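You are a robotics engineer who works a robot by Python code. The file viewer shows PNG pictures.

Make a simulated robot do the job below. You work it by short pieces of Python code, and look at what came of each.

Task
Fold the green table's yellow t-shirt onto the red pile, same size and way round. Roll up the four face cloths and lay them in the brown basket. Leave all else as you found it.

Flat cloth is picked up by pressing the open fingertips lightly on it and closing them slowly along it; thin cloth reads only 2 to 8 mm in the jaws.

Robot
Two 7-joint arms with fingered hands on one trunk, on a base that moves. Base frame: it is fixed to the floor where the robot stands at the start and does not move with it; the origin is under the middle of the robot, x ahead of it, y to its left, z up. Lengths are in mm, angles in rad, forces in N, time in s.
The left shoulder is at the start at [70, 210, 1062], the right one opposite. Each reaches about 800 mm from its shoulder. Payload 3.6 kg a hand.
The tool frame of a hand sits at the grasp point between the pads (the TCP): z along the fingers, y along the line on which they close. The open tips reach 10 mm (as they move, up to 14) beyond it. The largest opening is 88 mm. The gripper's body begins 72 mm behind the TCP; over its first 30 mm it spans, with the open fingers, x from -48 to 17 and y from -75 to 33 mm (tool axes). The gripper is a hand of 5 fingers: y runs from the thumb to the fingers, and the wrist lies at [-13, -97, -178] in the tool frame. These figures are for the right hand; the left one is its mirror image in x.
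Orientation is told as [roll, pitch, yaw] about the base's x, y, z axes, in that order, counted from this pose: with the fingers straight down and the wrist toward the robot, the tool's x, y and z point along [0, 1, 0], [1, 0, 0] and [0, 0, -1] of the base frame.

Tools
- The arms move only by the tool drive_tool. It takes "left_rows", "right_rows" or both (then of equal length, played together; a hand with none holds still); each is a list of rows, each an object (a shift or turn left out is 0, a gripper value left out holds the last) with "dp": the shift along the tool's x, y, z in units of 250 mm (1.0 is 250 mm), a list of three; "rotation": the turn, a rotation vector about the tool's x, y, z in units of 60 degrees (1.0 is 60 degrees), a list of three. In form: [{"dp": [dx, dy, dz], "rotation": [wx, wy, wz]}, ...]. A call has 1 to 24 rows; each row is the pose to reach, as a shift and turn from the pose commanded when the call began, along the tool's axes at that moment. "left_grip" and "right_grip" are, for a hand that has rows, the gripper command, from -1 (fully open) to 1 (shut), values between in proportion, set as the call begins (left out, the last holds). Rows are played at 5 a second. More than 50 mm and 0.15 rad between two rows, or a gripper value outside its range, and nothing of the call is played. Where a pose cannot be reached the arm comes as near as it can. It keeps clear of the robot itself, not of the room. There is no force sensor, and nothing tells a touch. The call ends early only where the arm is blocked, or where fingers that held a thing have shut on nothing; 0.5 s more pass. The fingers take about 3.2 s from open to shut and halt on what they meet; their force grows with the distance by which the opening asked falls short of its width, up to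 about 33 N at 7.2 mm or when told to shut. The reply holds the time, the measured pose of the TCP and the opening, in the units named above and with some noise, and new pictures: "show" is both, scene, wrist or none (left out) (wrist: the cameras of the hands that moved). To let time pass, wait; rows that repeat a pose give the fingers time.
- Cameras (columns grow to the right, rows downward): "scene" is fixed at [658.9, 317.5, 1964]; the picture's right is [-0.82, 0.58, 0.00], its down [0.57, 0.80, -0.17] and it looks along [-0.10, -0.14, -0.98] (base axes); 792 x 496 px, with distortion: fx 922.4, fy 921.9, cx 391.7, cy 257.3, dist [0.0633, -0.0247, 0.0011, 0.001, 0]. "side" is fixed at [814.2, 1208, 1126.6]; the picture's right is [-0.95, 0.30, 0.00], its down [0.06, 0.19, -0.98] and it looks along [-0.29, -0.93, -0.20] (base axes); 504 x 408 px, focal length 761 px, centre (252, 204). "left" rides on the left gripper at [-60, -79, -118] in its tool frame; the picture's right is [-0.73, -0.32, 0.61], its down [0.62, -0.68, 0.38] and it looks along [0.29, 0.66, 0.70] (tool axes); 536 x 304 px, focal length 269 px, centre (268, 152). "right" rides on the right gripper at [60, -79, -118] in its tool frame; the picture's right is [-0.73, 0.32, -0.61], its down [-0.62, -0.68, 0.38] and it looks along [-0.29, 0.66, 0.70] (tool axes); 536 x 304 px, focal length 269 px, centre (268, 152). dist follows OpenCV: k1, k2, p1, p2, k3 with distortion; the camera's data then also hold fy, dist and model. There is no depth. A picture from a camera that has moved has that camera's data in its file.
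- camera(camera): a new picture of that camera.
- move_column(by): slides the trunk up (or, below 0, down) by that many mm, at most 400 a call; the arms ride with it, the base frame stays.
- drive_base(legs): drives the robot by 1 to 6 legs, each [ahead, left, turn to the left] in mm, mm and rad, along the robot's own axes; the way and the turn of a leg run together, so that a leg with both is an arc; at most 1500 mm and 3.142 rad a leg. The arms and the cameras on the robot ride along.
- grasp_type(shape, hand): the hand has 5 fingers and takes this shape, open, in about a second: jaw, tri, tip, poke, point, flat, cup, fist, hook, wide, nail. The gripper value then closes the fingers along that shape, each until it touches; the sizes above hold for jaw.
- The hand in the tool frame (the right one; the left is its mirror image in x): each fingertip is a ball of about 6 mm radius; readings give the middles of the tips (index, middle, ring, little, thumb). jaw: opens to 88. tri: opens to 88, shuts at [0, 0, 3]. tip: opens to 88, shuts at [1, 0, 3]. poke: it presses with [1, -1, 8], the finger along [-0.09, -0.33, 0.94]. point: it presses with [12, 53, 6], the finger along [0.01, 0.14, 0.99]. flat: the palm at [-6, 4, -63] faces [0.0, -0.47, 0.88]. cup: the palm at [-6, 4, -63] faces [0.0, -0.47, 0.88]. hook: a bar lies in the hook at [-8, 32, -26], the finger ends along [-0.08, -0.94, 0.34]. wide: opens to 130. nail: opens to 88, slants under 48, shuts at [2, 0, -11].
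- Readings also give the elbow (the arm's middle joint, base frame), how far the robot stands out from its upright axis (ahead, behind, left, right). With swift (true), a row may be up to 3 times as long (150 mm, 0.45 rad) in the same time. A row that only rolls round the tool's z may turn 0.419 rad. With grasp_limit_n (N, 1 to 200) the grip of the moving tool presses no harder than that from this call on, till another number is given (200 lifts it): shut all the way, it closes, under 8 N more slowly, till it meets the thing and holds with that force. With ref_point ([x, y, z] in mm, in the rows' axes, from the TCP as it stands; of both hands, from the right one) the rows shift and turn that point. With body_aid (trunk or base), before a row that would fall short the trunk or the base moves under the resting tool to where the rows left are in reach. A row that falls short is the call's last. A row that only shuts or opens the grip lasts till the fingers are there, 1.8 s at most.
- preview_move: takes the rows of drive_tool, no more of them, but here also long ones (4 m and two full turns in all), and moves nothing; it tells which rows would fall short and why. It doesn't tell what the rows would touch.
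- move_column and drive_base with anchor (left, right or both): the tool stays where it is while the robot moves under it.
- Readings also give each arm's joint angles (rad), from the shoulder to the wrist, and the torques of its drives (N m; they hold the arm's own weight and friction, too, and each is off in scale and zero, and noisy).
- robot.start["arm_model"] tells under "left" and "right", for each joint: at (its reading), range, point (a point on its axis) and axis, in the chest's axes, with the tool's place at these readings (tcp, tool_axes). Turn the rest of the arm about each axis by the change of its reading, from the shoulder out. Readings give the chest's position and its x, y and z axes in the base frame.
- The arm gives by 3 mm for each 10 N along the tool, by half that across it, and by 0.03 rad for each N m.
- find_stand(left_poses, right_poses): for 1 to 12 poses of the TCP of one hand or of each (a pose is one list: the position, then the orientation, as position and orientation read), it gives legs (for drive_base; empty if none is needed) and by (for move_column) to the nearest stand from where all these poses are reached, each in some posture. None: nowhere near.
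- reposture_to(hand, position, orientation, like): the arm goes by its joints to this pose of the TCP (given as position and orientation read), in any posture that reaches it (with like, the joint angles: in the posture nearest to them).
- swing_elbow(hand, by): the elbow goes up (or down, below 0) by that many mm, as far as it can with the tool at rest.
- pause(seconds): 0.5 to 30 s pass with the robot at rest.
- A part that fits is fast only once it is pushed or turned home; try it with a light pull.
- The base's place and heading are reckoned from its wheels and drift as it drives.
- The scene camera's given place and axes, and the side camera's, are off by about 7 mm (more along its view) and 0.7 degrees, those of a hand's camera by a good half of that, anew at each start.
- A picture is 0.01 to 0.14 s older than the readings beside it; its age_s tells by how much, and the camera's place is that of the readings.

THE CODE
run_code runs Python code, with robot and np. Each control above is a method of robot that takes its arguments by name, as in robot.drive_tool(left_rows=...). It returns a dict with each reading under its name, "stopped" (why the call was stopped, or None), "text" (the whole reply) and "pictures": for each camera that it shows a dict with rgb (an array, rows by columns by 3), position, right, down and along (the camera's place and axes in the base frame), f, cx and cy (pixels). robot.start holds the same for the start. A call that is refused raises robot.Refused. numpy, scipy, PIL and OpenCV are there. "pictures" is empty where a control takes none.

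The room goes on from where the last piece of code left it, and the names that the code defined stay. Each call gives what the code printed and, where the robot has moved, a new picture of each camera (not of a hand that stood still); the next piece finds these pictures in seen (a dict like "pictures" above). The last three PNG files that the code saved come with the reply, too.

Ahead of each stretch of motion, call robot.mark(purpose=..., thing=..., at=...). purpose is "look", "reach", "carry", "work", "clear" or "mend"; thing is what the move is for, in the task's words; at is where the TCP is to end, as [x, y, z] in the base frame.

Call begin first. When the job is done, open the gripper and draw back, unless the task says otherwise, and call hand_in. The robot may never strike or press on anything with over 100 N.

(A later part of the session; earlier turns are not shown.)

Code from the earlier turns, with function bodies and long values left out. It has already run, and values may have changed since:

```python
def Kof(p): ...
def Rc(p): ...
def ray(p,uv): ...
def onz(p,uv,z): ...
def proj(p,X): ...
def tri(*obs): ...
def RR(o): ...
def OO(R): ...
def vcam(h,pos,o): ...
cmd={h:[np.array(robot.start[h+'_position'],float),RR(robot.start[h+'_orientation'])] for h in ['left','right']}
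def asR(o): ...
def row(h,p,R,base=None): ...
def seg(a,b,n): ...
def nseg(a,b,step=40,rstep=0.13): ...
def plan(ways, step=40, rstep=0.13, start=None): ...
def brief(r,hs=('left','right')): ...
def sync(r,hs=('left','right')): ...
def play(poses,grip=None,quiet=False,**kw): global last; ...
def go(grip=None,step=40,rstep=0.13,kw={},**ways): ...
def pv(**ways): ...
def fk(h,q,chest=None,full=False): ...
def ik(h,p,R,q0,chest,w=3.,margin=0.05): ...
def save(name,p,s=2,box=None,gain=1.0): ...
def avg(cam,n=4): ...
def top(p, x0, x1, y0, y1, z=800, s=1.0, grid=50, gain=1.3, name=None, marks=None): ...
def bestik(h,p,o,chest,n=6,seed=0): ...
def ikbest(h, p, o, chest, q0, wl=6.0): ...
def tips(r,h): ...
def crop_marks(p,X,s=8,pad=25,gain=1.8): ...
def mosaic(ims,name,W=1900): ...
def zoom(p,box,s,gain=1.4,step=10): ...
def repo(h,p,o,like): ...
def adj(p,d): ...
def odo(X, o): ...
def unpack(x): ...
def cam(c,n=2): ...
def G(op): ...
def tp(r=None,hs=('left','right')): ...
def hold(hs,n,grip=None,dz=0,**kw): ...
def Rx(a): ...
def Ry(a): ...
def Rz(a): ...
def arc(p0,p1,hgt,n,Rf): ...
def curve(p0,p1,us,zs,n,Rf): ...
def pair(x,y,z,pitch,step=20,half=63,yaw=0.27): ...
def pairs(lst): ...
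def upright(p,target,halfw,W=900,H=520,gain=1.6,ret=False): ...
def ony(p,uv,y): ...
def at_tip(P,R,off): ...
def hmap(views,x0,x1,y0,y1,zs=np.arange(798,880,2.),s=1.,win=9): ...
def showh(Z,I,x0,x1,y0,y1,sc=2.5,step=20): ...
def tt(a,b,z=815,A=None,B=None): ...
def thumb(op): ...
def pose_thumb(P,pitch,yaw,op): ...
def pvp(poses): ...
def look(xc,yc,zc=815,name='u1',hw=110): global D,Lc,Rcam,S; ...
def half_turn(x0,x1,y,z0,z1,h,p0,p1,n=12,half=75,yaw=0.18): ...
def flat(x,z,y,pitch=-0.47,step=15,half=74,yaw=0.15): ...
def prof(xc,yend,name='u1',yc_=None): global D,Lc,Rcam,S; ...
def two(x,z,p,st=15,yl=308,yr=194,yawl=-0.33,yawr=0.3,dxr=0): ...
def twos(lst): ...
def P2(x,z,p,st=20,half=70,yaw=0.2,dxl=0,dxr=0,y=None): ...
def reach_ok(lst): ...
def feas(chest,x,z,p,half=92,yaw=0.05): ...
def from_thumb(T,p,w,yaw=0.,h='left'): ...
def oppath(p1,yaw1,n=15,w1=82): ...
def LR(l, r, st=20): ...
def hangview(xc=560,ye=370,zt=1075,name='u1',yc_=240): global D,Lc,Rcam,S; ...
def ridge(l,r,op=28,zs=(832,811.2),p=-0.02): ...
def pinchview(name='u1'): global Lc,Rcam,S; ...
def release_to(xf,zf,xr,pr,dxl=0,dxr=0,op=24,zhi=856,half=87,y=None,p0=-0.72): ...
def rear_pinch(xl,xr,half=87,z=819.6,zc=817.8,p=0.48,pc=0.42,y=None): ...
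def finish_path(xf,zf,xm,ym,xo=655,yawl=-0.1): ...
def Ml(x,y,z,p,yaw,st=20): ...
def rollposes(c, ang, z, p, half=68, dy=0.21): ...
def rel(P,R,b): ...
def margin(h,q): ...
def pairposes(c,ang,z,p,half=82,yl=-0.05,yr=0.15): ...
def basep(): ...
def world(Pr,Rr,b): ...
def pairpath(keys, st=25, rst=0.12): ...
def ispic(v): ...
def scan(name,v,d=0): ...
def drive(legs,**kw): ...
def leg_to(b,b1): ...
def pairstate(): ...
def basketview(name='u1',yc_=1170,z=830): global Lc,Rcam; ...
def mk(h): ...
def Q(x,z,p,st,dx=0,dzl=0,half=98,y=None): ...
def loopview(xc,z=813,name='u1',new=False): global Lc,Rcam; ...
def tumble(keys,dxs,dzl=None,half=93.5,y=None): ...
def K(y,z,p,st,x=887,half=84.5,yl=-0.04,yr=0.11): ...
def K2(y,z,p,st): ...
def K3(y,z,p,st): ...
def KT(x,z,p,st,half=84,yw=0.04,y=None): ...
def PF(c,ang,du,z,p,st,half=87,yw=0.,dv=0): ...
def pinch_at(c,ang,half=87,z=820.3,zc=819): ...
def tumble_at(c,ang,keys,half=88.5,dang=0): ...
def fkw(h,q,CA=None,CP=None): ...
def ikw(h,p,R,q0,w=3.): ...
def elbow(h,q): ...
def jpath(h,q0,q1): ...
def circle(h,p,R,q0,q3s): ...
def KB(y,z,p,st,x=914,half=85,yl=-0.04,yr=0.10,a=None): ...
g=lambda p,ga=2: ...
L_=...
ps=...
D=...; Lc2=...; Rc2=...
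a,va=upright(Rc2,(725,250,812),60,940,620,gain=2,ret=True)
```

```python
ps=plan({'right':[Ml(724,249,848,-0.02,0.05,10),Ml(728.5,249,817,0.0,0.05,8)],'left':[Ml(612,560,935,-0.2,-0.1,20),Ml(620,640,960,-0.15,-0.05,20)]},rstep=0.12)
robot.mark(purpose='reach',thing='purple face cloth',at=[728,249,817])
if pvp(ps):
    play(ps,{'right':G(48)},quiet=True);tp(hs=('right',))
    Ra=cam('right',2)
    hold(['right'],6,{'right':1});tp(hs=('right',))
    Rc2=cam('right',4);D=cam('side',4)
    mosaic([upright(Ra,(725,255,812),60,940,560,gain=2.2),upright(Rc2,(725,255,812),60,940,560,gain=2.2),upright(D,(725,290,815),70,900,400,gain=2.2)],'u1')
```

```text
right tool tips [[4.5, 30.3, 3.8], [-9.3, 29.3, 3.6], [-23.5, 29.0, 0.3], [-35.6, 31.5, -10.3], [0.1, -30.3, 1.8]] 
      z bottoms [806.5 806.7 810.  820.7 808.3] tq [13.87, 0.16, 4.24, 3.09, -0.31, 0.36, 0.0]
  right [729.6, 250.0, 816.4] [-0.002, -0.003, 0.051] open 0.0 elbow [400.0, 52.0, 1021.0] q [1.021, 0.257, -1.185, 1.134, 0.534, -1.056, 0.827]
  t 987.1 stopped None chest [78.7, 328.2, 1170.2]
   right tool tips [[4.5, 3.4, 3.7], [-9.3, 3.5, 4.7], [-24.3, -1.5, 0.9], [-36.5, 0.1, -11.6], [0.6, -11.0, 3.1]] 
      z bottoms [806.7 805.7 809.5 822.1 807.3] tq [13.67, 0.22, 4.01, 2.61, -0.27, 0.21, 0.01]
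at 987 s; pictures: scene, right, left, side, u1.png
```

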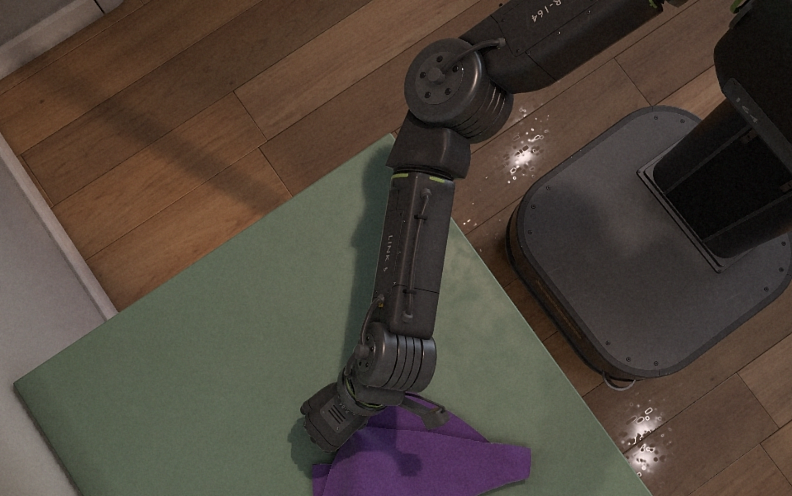

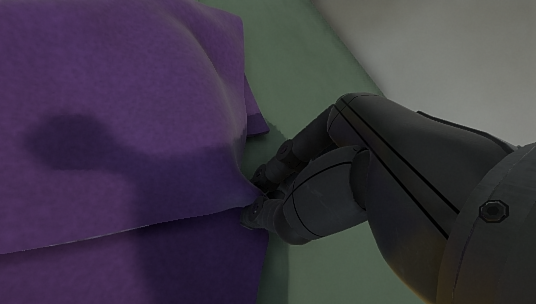

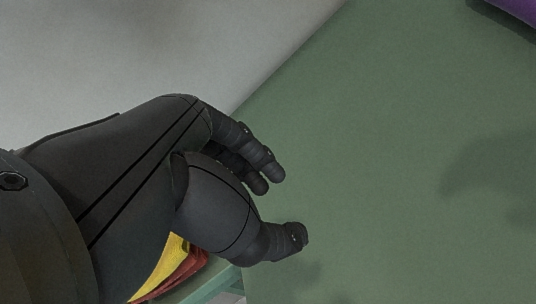

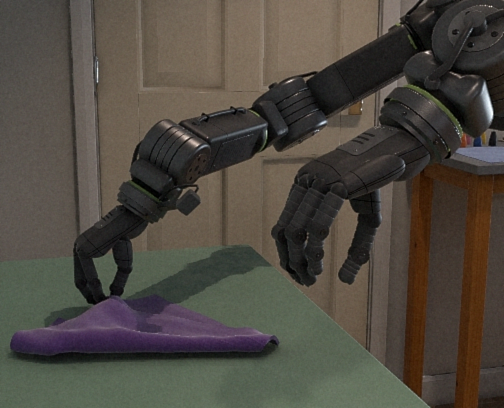

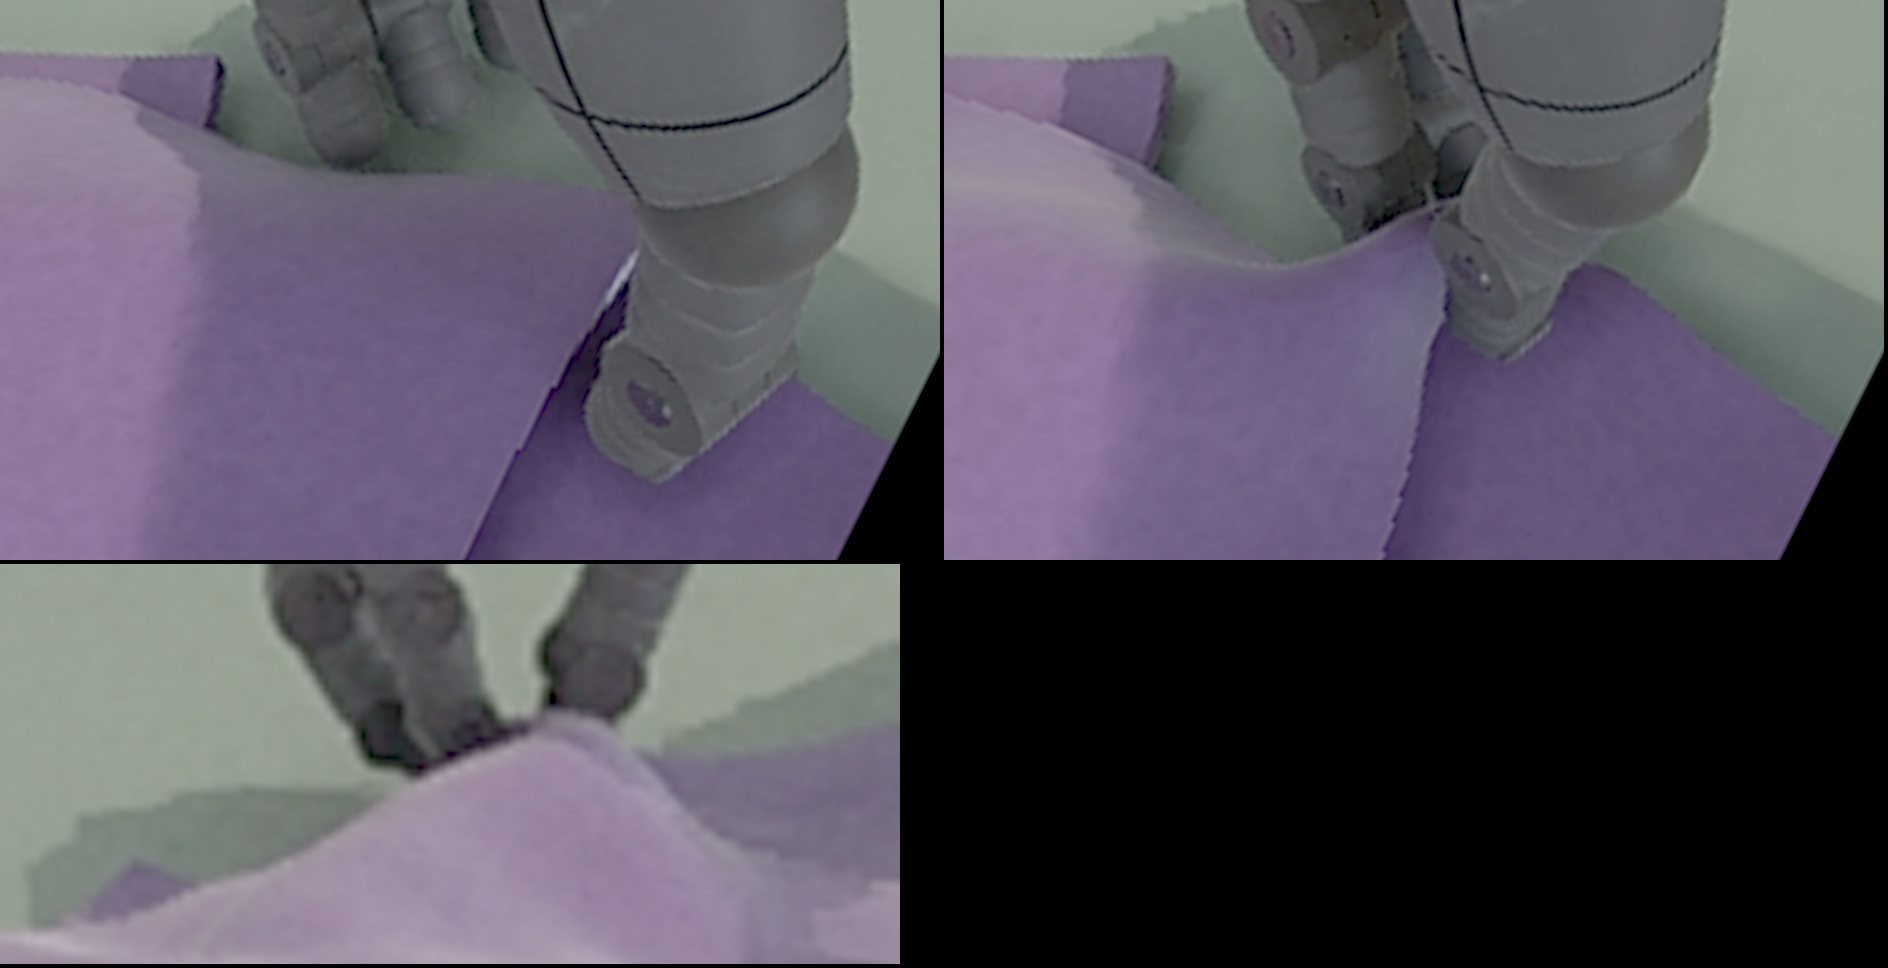

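```python
K_=[Ml(732,258,850,-0.1,0.08,10),Ml(745,300,912,-0.3,0.18,18),Ml(765,370,945,-0.45,0.3,20),Ml(782,450,925,-0.55,0.42,20),Ml(790,505,880,-0.6,0.5,20)]
ps=plan({'right':K_,'left':[Ml(618,650,962,-0.15,-0.05,20),Ml(612,680,968,-0.15,-0.05,20),Ml(608,700,975,-0.15,-0.05,20),Ml(608,700,975,-0.15,-0.05,20),Ml(608,700,975,-0.15,-0.05,20)]},rstep=0.12)
robot.mark(purpose='work',thing='purple face cloth',at=[790,505,880])
if pvp(ps):
    play(ps);tp(hs=('right',))
    Rc2=cam('right',1);D=cam('side',2);S=cam('scene',1)
    mosaic([top(S,520,900,150,560,806,1.9,gain=1.8),upright(D,(720,400,840),200,1000,600,gain=2)],'u1')
```

```text
['right hand would fall short: row 22 (row 22: joint 2 at its end (1 is at the shoulder); short by 19.0 mm and 0.017 rad; the last pose is in reach with the trunk moved by -50.0 mm; with body_aid the robot looks for a place from which the rows are in reach)']
at 987 s; pictures: scene, side
```

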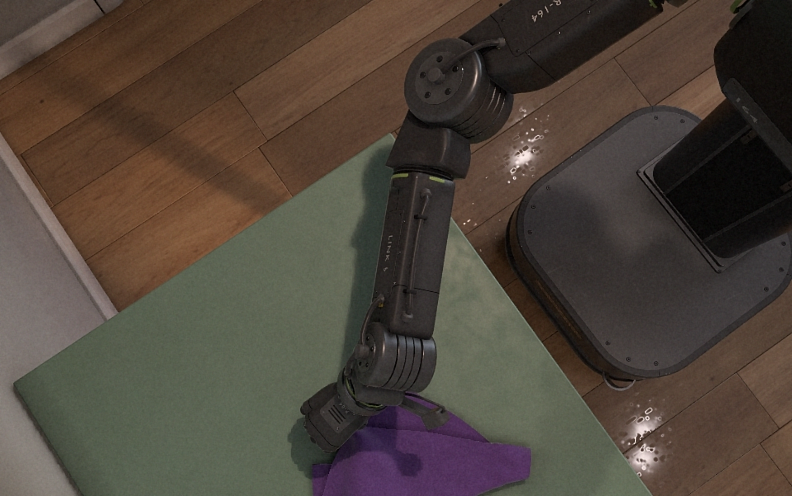

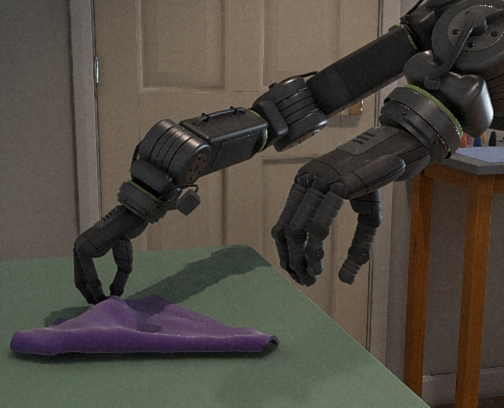

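```python
K_=[Ml(732,258,850,-0.1,0.08,10),Ml(745,300,912,-0.3,0.2,18),Ml(762,370,945,-0.45,0.38,20),Ml(772,450,925,-0.55,0.55,20),Ml(772,500,888,-0.6,0.68,20)]
ps=plan({'right':K_,'left':[Ml(618,650,962,-0.15,-0.05,20),Ml(612,680,968,-0.15,-0.05,20),Ml(608,700,975,-0.15,-0.05,20),Ml(608,700,975,-0.15,-0.05,20),Ml(608,700,975,-0.15,-0.05,20)]},rstep=0.12)
robot.mark(purpose='work',thing='purple face cloth',at=[772,500,888])
if pvp(ps):
    play(ps);tp(hs=('right',))
    Rc2=cam('right',1);D=cam('side',2);S=cam('scene',1)
    mosaic([top(S,520,900,150,560,806,1.9,gain=1.8),upright(D,(720,400,840),200,1000,600,gain=2)],'u1')
```

```text
right [774.5, 502.0, 886.7] [-0.002, -0.599, 0.681] open 0.0 elbow [409.0, 220.0, 1071.0] q [1.229, -0.293, -1.677, 0.414, 0.62, -0.035, 0.824]
  left [608.2, 699.7, 973.9] [-0.002, -0.148, -0.051] open 27.7 elbow [218.0, 836.0, 1173.0] q [1.859, 1.487, -1.977, 1.972, 1.063, -0.771, 0.7]
  t 992.2 stopped None chest [78.8, 329.0, 1169.1]
   right tool tips [[6.0, 3.5, 3.3], [-10.6, 3.5, 5.0], [-23.0, -1.3, 0.9], [-36.5, 0.1, -11.6], [1.0, -9.0, 3.4]] 
      z bottoms [879.9 878.6 879.3 890.4 872.8] tq [14.34, -2.78, 2.79, 1.24, -0.06, 0.49, -0.05]
at 992 s; pictures: scene, right, left, side, u1.png
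```

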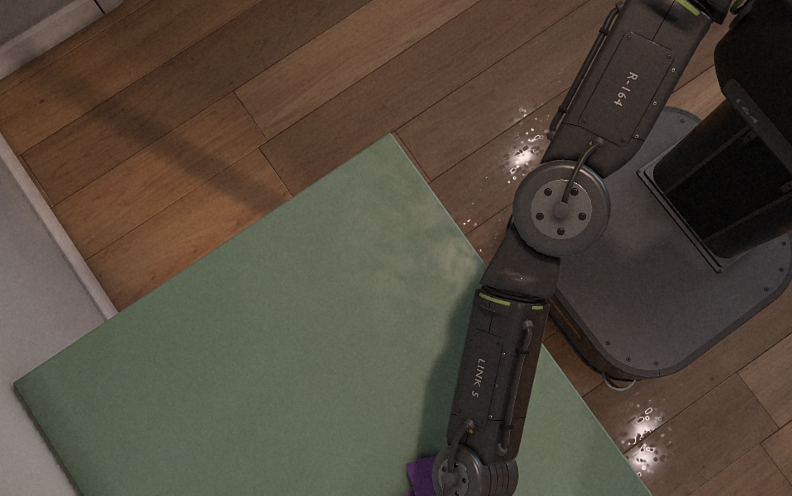

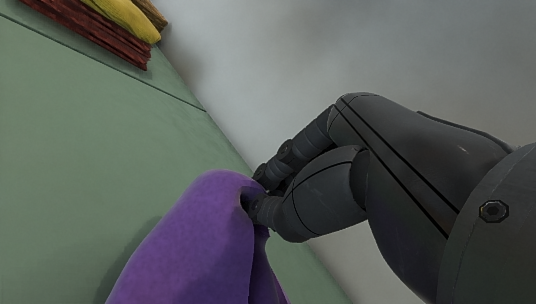

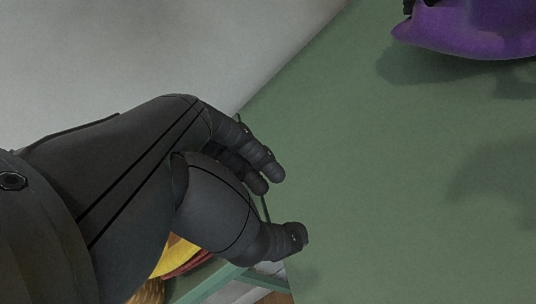

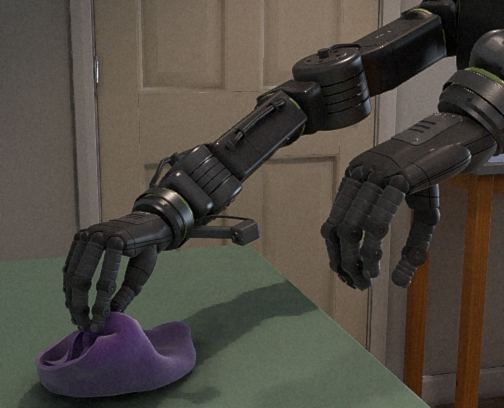

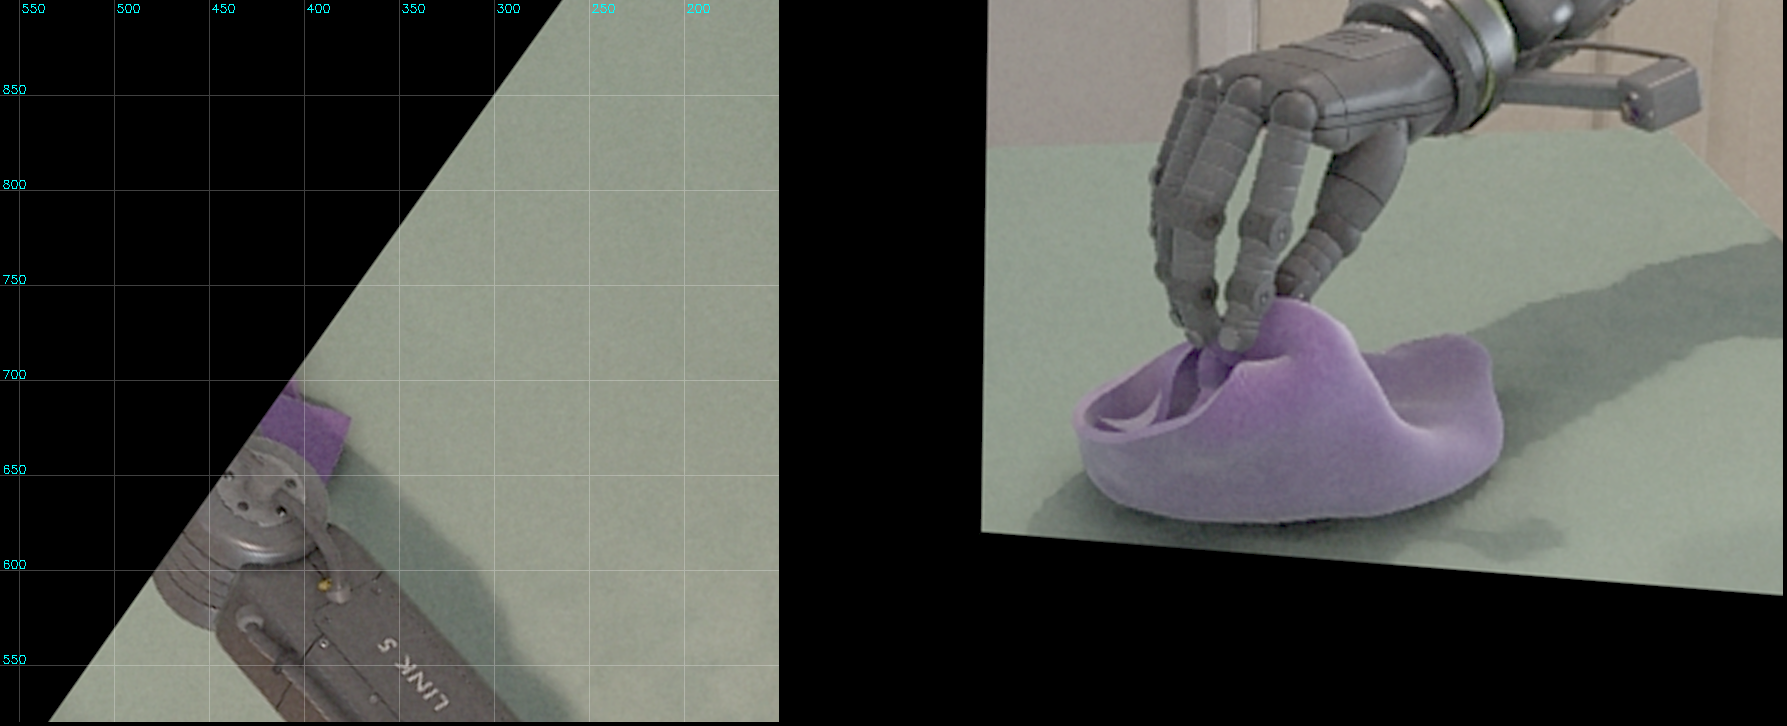

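```python
robot.mark(purpose='mend',thing='purple face cloth',at=[810,715,840])
r=drive([leg_to(basep(),(110,520,-0.04))],anchor='right');brief(r)
Rc2=cam('right',1);Lc2=cam('left',1)
ps=plan({'right':[Ml(775,500,920,-0.55,0.55,12),Ml(778,515,972,-0.5,0.35,14)]},rstep=0.12)
if pvp(ps):
    play(ps);tp(hs=('right',))
    Rc2=cam('right',1);D=cam('side',1);S=cam('scene',1)
    mosaic([top(S,520,900,250,660,806,1.9,gain=1.8),upright(D,(740,560,880),160,1000,700,gain=2)],'u1')
```

```text
base [110.2, 520.7, -0.04] stopped None t 996.7
  left [641.7, 896.6, 973.9] [-0.002, -0.148, -0.045] open 27.7 elbow [251.0, 1030.0, 1173.0] q [1.859, 1.487, -1.977, 1.97, 1.066, -0.77, 0.696]
  right [773.1, 503.1, 887.8] [-0.003, -0.599, 0.686] open 0.0 elbow [426.0, 186.0, 1041.0] q [1.091, 0.471, -1.417, 1.333, 0.454, -0.211, 0.752]
  t 996.7 stopped None chest [114.1, 522.4, 1169.1]
  right [777.6, 514.2, 972.9] [-0.002, -0.503, 0.351] open 0.0 elbow [442.0, 212.0, 1052.0] q [1.131, 0.377, -1.218, 1.525, 0.316, -0.86, 0.93]
  t 998.6 stopped None chest [113.8, 521.8, 1169.1]
   right tool tips [[6.0, 3.5, 3.3], [-8.6, 3.0, 4.8], [-23.0, -1.3, 0.9], [-36.5, 0.1, -11.6], [0.3, -9.2, 2.5]] 
      z bottoms [965.7 964.2 965.5 977.2 960.3] tq [13.25, -0.32, 5.74, 2.72, -0.54, 0.37, 0.07]
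at 999 s; pictures: scene, right, left, side, u1.png
```

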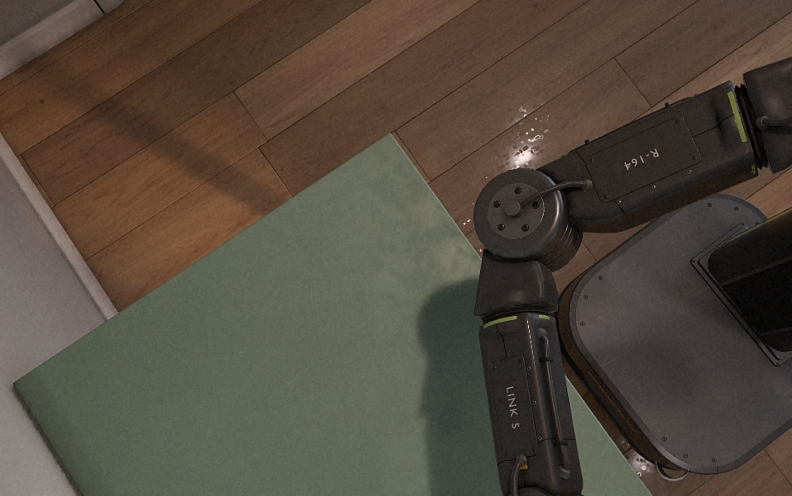

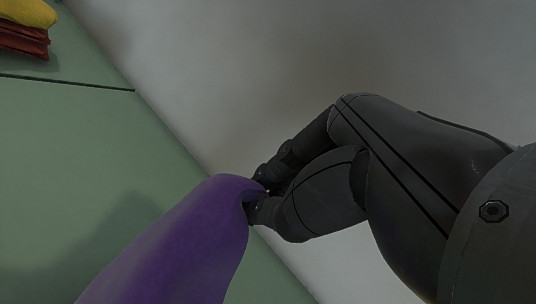

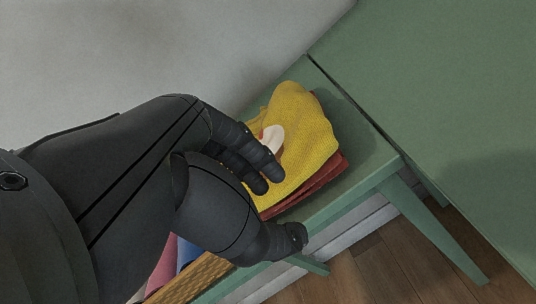

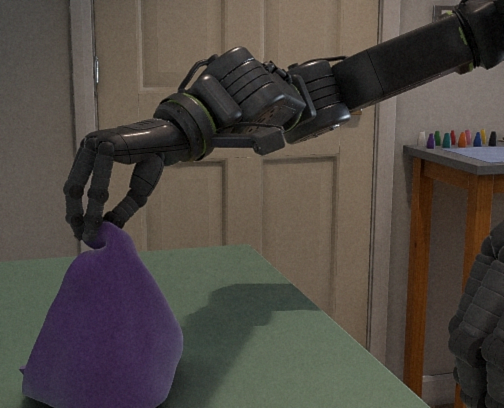

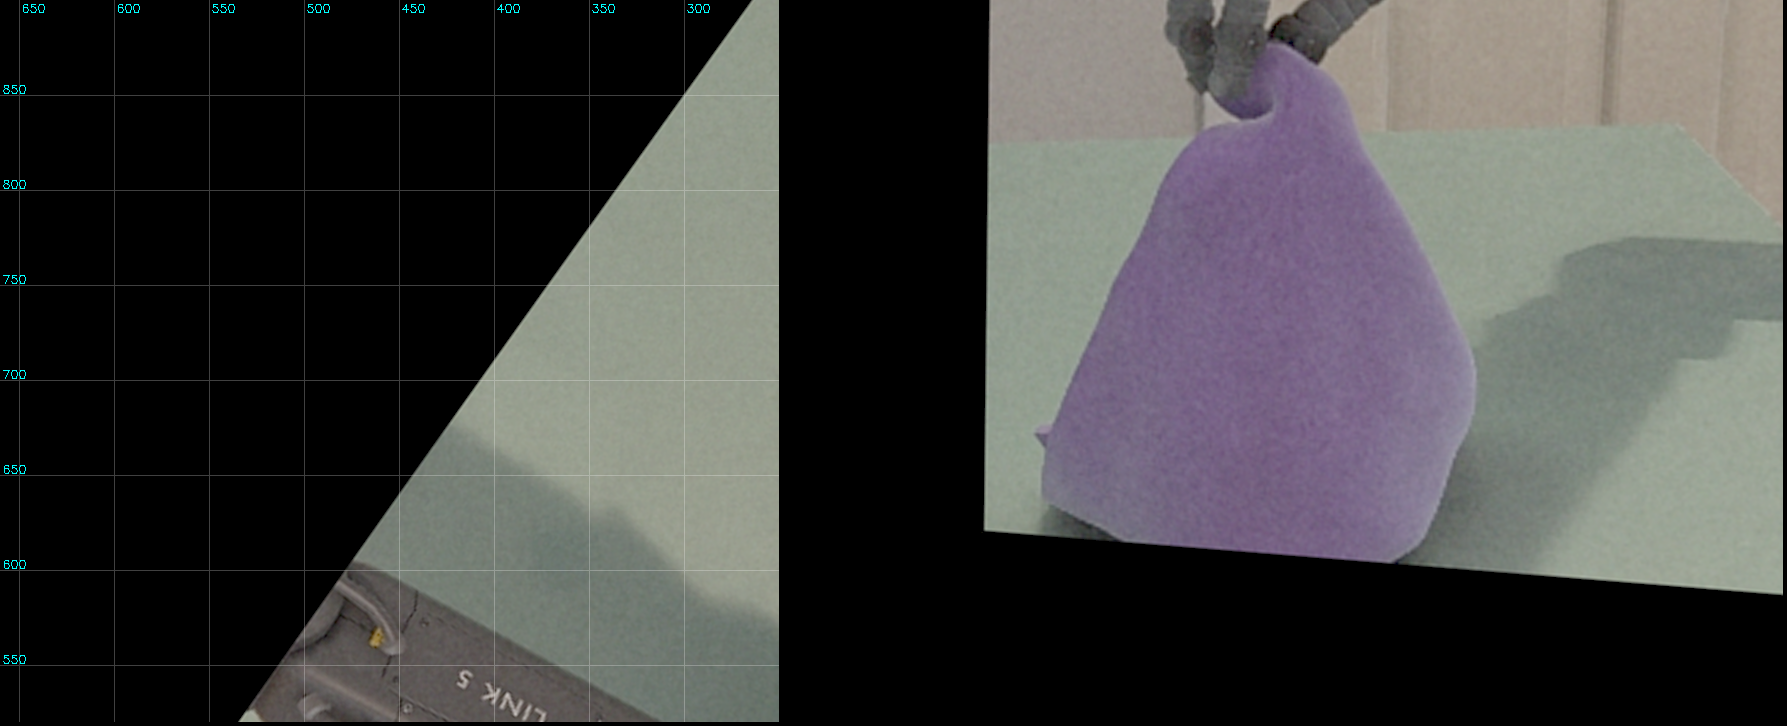

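```python
import inspect
ps=cam('scene',4); pd=cam('side',4); pl=cam('left',3); pr=cam('right',3)
from PIL import Image
Image.fromarray(ps['rgb'].astype(np.uint8)).resize((1188,744),Image.LANCZOS).save('a.png')
Image.fromarray(pd['rgb'].astype(np.uint8)).resize((1008,816),Image.LANCZOS).save('b.png')
Image.fromarray(np.vstack([pl['rgb'],pr['rgb']]).astype(np.uint8)).resize((1072,1216),Image.LANCZOS).save('c.png')
```

```text
at 999 s; pictures: a.png, b.png, c.png
```

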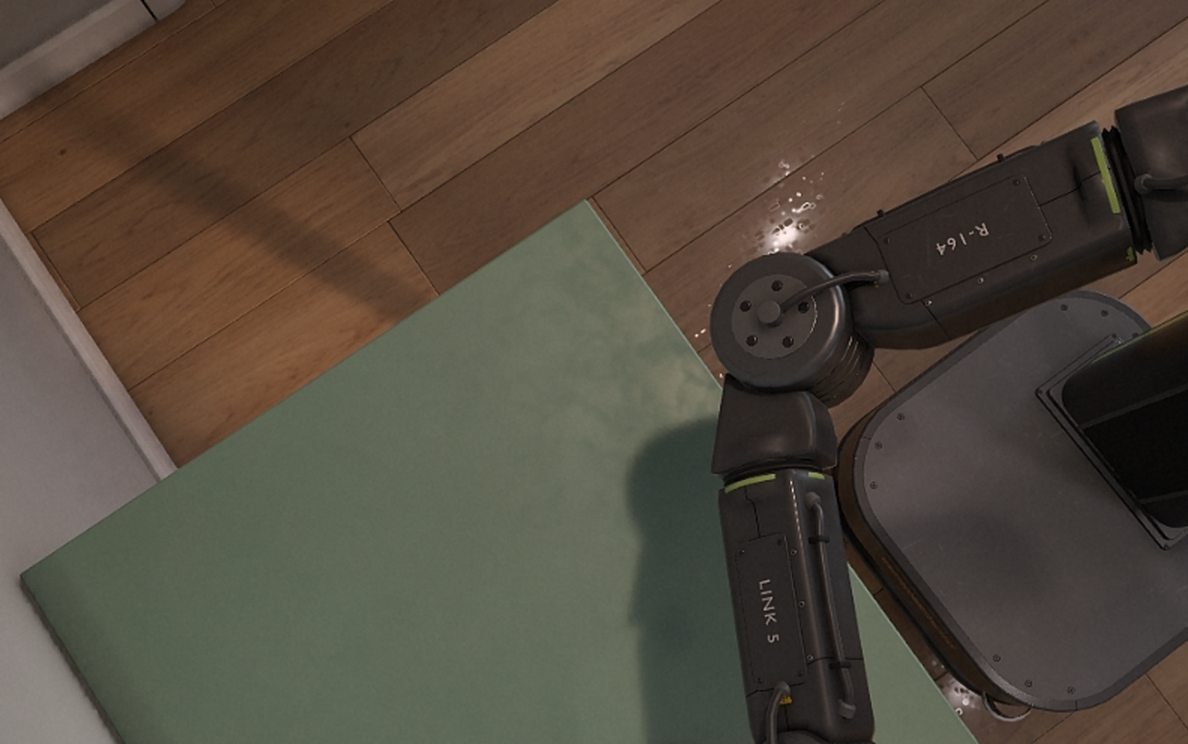

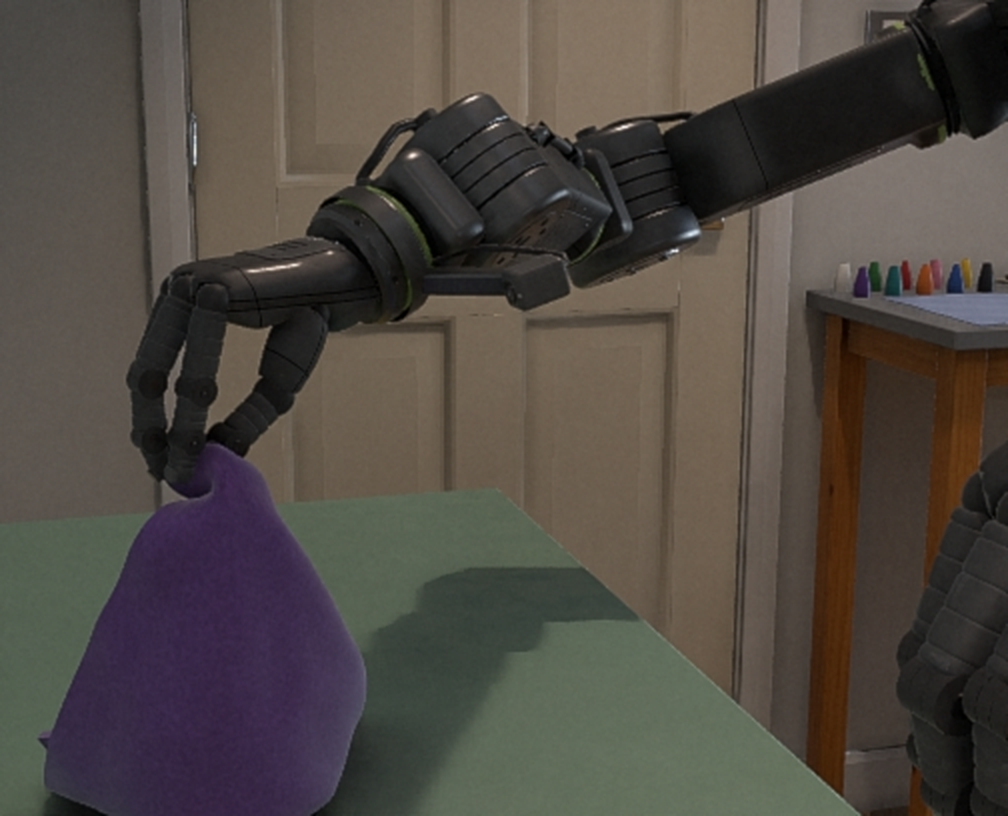

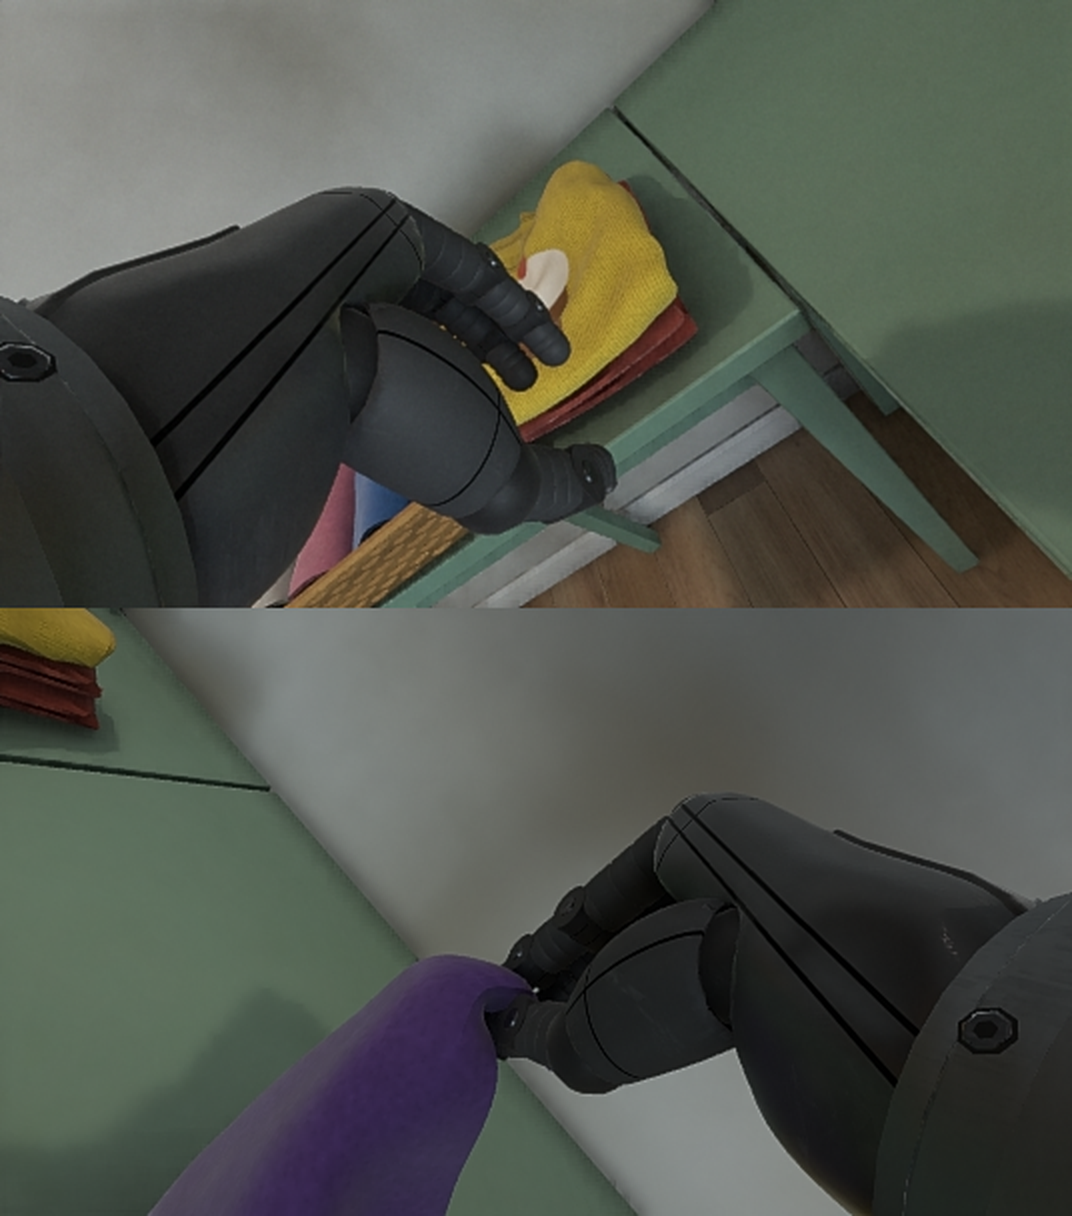

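```python
print(cmd)
print(Ml(778,620,965,-0.5,0.35))
print(mk('right'))
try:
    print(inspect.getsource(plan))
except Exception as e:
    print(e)
import dis
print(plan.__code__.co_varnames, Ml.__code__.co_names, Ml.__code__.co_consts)
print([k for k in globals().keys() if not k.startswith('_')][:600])
tp()
```

```text
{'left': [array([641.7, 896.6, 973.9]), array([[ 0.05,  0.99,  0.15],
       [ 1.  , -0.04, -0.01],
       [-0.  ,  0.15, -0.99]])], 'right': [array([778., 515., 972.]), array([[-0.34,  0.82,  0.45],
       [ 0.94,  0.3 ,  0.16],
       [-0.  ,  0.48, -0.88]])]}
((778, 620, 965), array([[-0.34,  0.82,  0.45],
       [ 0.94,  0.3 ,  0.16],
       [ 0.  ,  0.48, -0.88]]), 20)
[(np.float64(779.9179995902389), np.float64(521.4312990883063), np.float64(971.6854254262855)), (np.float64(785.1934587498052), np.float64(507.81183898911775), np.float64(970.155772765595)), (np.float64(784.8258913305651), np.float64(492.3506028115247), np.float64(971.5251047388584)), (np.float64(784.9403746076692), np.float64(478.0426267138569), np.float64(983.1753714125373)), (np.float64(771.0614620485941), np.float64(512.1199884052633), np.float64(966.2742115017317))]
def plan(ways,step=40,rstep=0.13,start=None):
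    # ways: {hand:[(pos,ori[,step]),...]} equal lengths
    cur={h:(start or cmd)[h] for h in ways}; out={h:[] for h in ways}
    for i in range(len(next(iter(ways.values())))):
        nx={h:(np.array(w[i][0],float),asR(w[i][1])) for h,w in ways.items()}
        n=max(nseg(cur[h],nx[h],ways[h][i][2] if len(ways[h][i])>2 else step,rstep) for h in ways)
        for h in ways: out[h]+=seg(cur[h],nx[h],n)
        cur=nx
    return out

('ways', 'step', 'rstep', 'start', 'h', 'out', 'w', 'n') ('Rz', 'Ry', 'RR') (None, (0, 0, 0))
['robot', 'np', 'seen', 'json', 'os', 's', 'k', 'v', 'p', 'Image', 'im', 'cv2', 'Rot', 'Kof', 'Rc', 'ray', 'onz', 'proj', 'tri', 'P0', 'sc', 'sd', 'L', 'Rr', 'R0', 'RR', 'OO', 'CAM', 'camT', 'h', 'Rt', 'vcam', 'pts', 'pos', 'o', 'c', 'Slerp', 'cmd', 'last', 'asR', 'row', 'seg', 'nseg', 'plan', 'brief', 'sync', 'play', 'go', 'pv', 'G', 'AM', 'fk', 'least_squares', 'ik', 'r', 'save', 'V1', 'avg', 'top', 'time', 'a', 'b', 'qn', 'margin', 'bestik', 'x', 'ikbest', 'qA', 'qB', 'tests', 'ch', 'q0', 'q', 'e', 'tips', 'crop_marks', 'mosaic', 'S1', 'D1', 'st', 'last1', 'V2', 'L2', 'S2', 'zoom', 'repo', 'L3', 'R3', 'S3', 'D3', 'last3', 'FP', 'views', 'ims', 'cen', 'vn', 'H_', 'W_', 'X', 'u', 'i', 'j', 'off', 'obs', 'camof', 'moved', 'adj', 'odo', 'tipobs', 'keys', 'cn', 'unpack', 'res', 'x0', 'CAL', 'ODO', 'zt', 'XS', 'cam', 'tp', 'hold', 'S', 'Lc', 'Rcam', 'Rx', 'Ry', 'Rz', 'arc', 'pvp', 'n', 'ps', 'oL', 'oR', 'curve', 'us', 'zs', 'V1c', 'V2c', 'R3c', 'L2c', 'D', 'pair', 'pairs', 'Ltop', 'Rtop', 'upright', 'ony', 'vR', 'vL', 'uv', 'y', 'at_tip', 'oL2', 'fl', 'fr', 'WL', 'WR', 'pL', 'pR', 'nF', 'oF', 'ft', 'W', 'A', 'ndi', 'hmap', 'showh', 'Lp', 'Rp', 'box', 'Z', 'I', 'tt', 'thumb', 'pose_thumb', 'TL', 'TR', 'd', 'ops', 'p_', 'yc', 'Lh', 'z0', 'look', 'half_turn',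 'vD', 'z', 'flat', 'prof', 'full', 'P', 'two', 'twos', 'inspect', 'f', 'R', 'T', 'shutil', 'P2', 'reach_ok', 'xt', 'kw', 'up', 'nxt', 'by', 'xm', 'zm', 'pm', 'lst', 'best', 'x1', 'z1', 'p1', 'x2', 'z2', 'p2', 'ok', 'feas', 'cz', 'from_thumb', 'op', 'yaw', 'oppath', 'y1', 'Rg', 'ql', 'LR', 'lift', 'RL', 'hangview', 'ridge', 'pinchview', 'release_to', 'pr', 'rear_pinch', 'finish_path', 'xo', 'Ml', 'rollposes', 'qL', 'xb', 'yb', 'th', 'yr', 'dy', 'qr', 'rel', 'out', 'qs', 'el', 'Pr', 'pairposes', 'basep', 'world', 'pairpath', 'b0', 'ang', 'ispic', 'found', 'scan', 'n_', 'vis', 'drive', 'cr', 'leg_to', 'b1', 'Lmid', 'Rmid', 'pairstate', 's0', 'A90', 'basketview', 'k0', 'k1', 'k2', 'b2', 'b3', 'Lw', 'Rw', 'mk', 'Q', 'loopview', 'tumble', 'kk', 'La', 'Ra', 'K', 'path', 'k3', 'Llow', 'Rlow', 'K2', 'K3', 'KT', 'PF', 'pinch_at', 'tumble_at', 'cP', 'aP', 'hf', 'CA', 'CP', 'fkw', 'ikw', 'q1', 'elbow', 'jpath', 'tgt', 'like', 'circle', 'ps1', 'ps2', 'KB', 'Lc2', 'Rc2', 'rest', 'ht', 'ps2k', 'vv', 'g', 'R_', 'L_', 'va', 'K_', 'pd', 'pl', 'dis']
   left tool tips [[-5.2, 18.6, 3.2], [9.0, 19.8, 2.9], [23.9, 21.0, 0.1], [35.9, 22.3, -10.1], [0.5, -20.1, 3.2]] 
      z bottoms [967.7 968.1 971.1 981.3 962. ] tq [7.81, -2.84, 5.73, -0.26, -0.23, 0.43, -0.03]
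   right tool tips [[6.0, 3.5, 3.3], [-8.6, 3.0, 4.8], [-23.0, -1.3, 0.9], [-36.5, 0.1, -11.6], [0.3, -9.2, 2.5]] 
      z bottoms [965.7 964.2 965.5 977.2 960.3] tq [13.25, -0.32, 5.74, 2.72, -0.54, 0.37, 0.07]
at 999 s; pictures: none, as the robot has not moved
```

```python
robot.mark(purpose='work',thing='purple face cloth',at=[812,715,842])
ps=plan({'right':[Ml(778,620,962,-0.45,0.35,25),Ml(795,685,905,-0.35,0.35,22),Ml(812,715,845,-0.3,0.35,18)]})
if pvp(ps):
    r=play(ps)
    tp(hs=('right',))
pd=cam('side',3); pl=cam('left',3); pr=cam('right',3); psn=cam('scene',3)
Image.fromarray(psn['rgb'].astype(np.uint8)).resize((1188,744),Image.LANCZOS).save('a.png')
Image.fromarray(pd['rgb'].astype(np.uint8)).resize((1008,816),Image.LANCZOS).save('b.png')
Image.fromarray(np.vstack([pl['rgb'],pr['rgb']]).astype(np.uint8)).resize((1072,1216),Image.LANCZOS).save('c.png')
```

```text
["right hand would fall short: row 11, 12, 13, 14 (row 11: the arm would meet the robot's body; short by 3.0 mm and 0.0 rad; no clear posture reaches the last pose from here; it does with the base 71.0 mm ahead and 71.0 to the left; with body_aid the robot looks for a place from which the rows are in reach)"]
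at 999 s; pictures: scene, side, a.png, b.png, c.png
```

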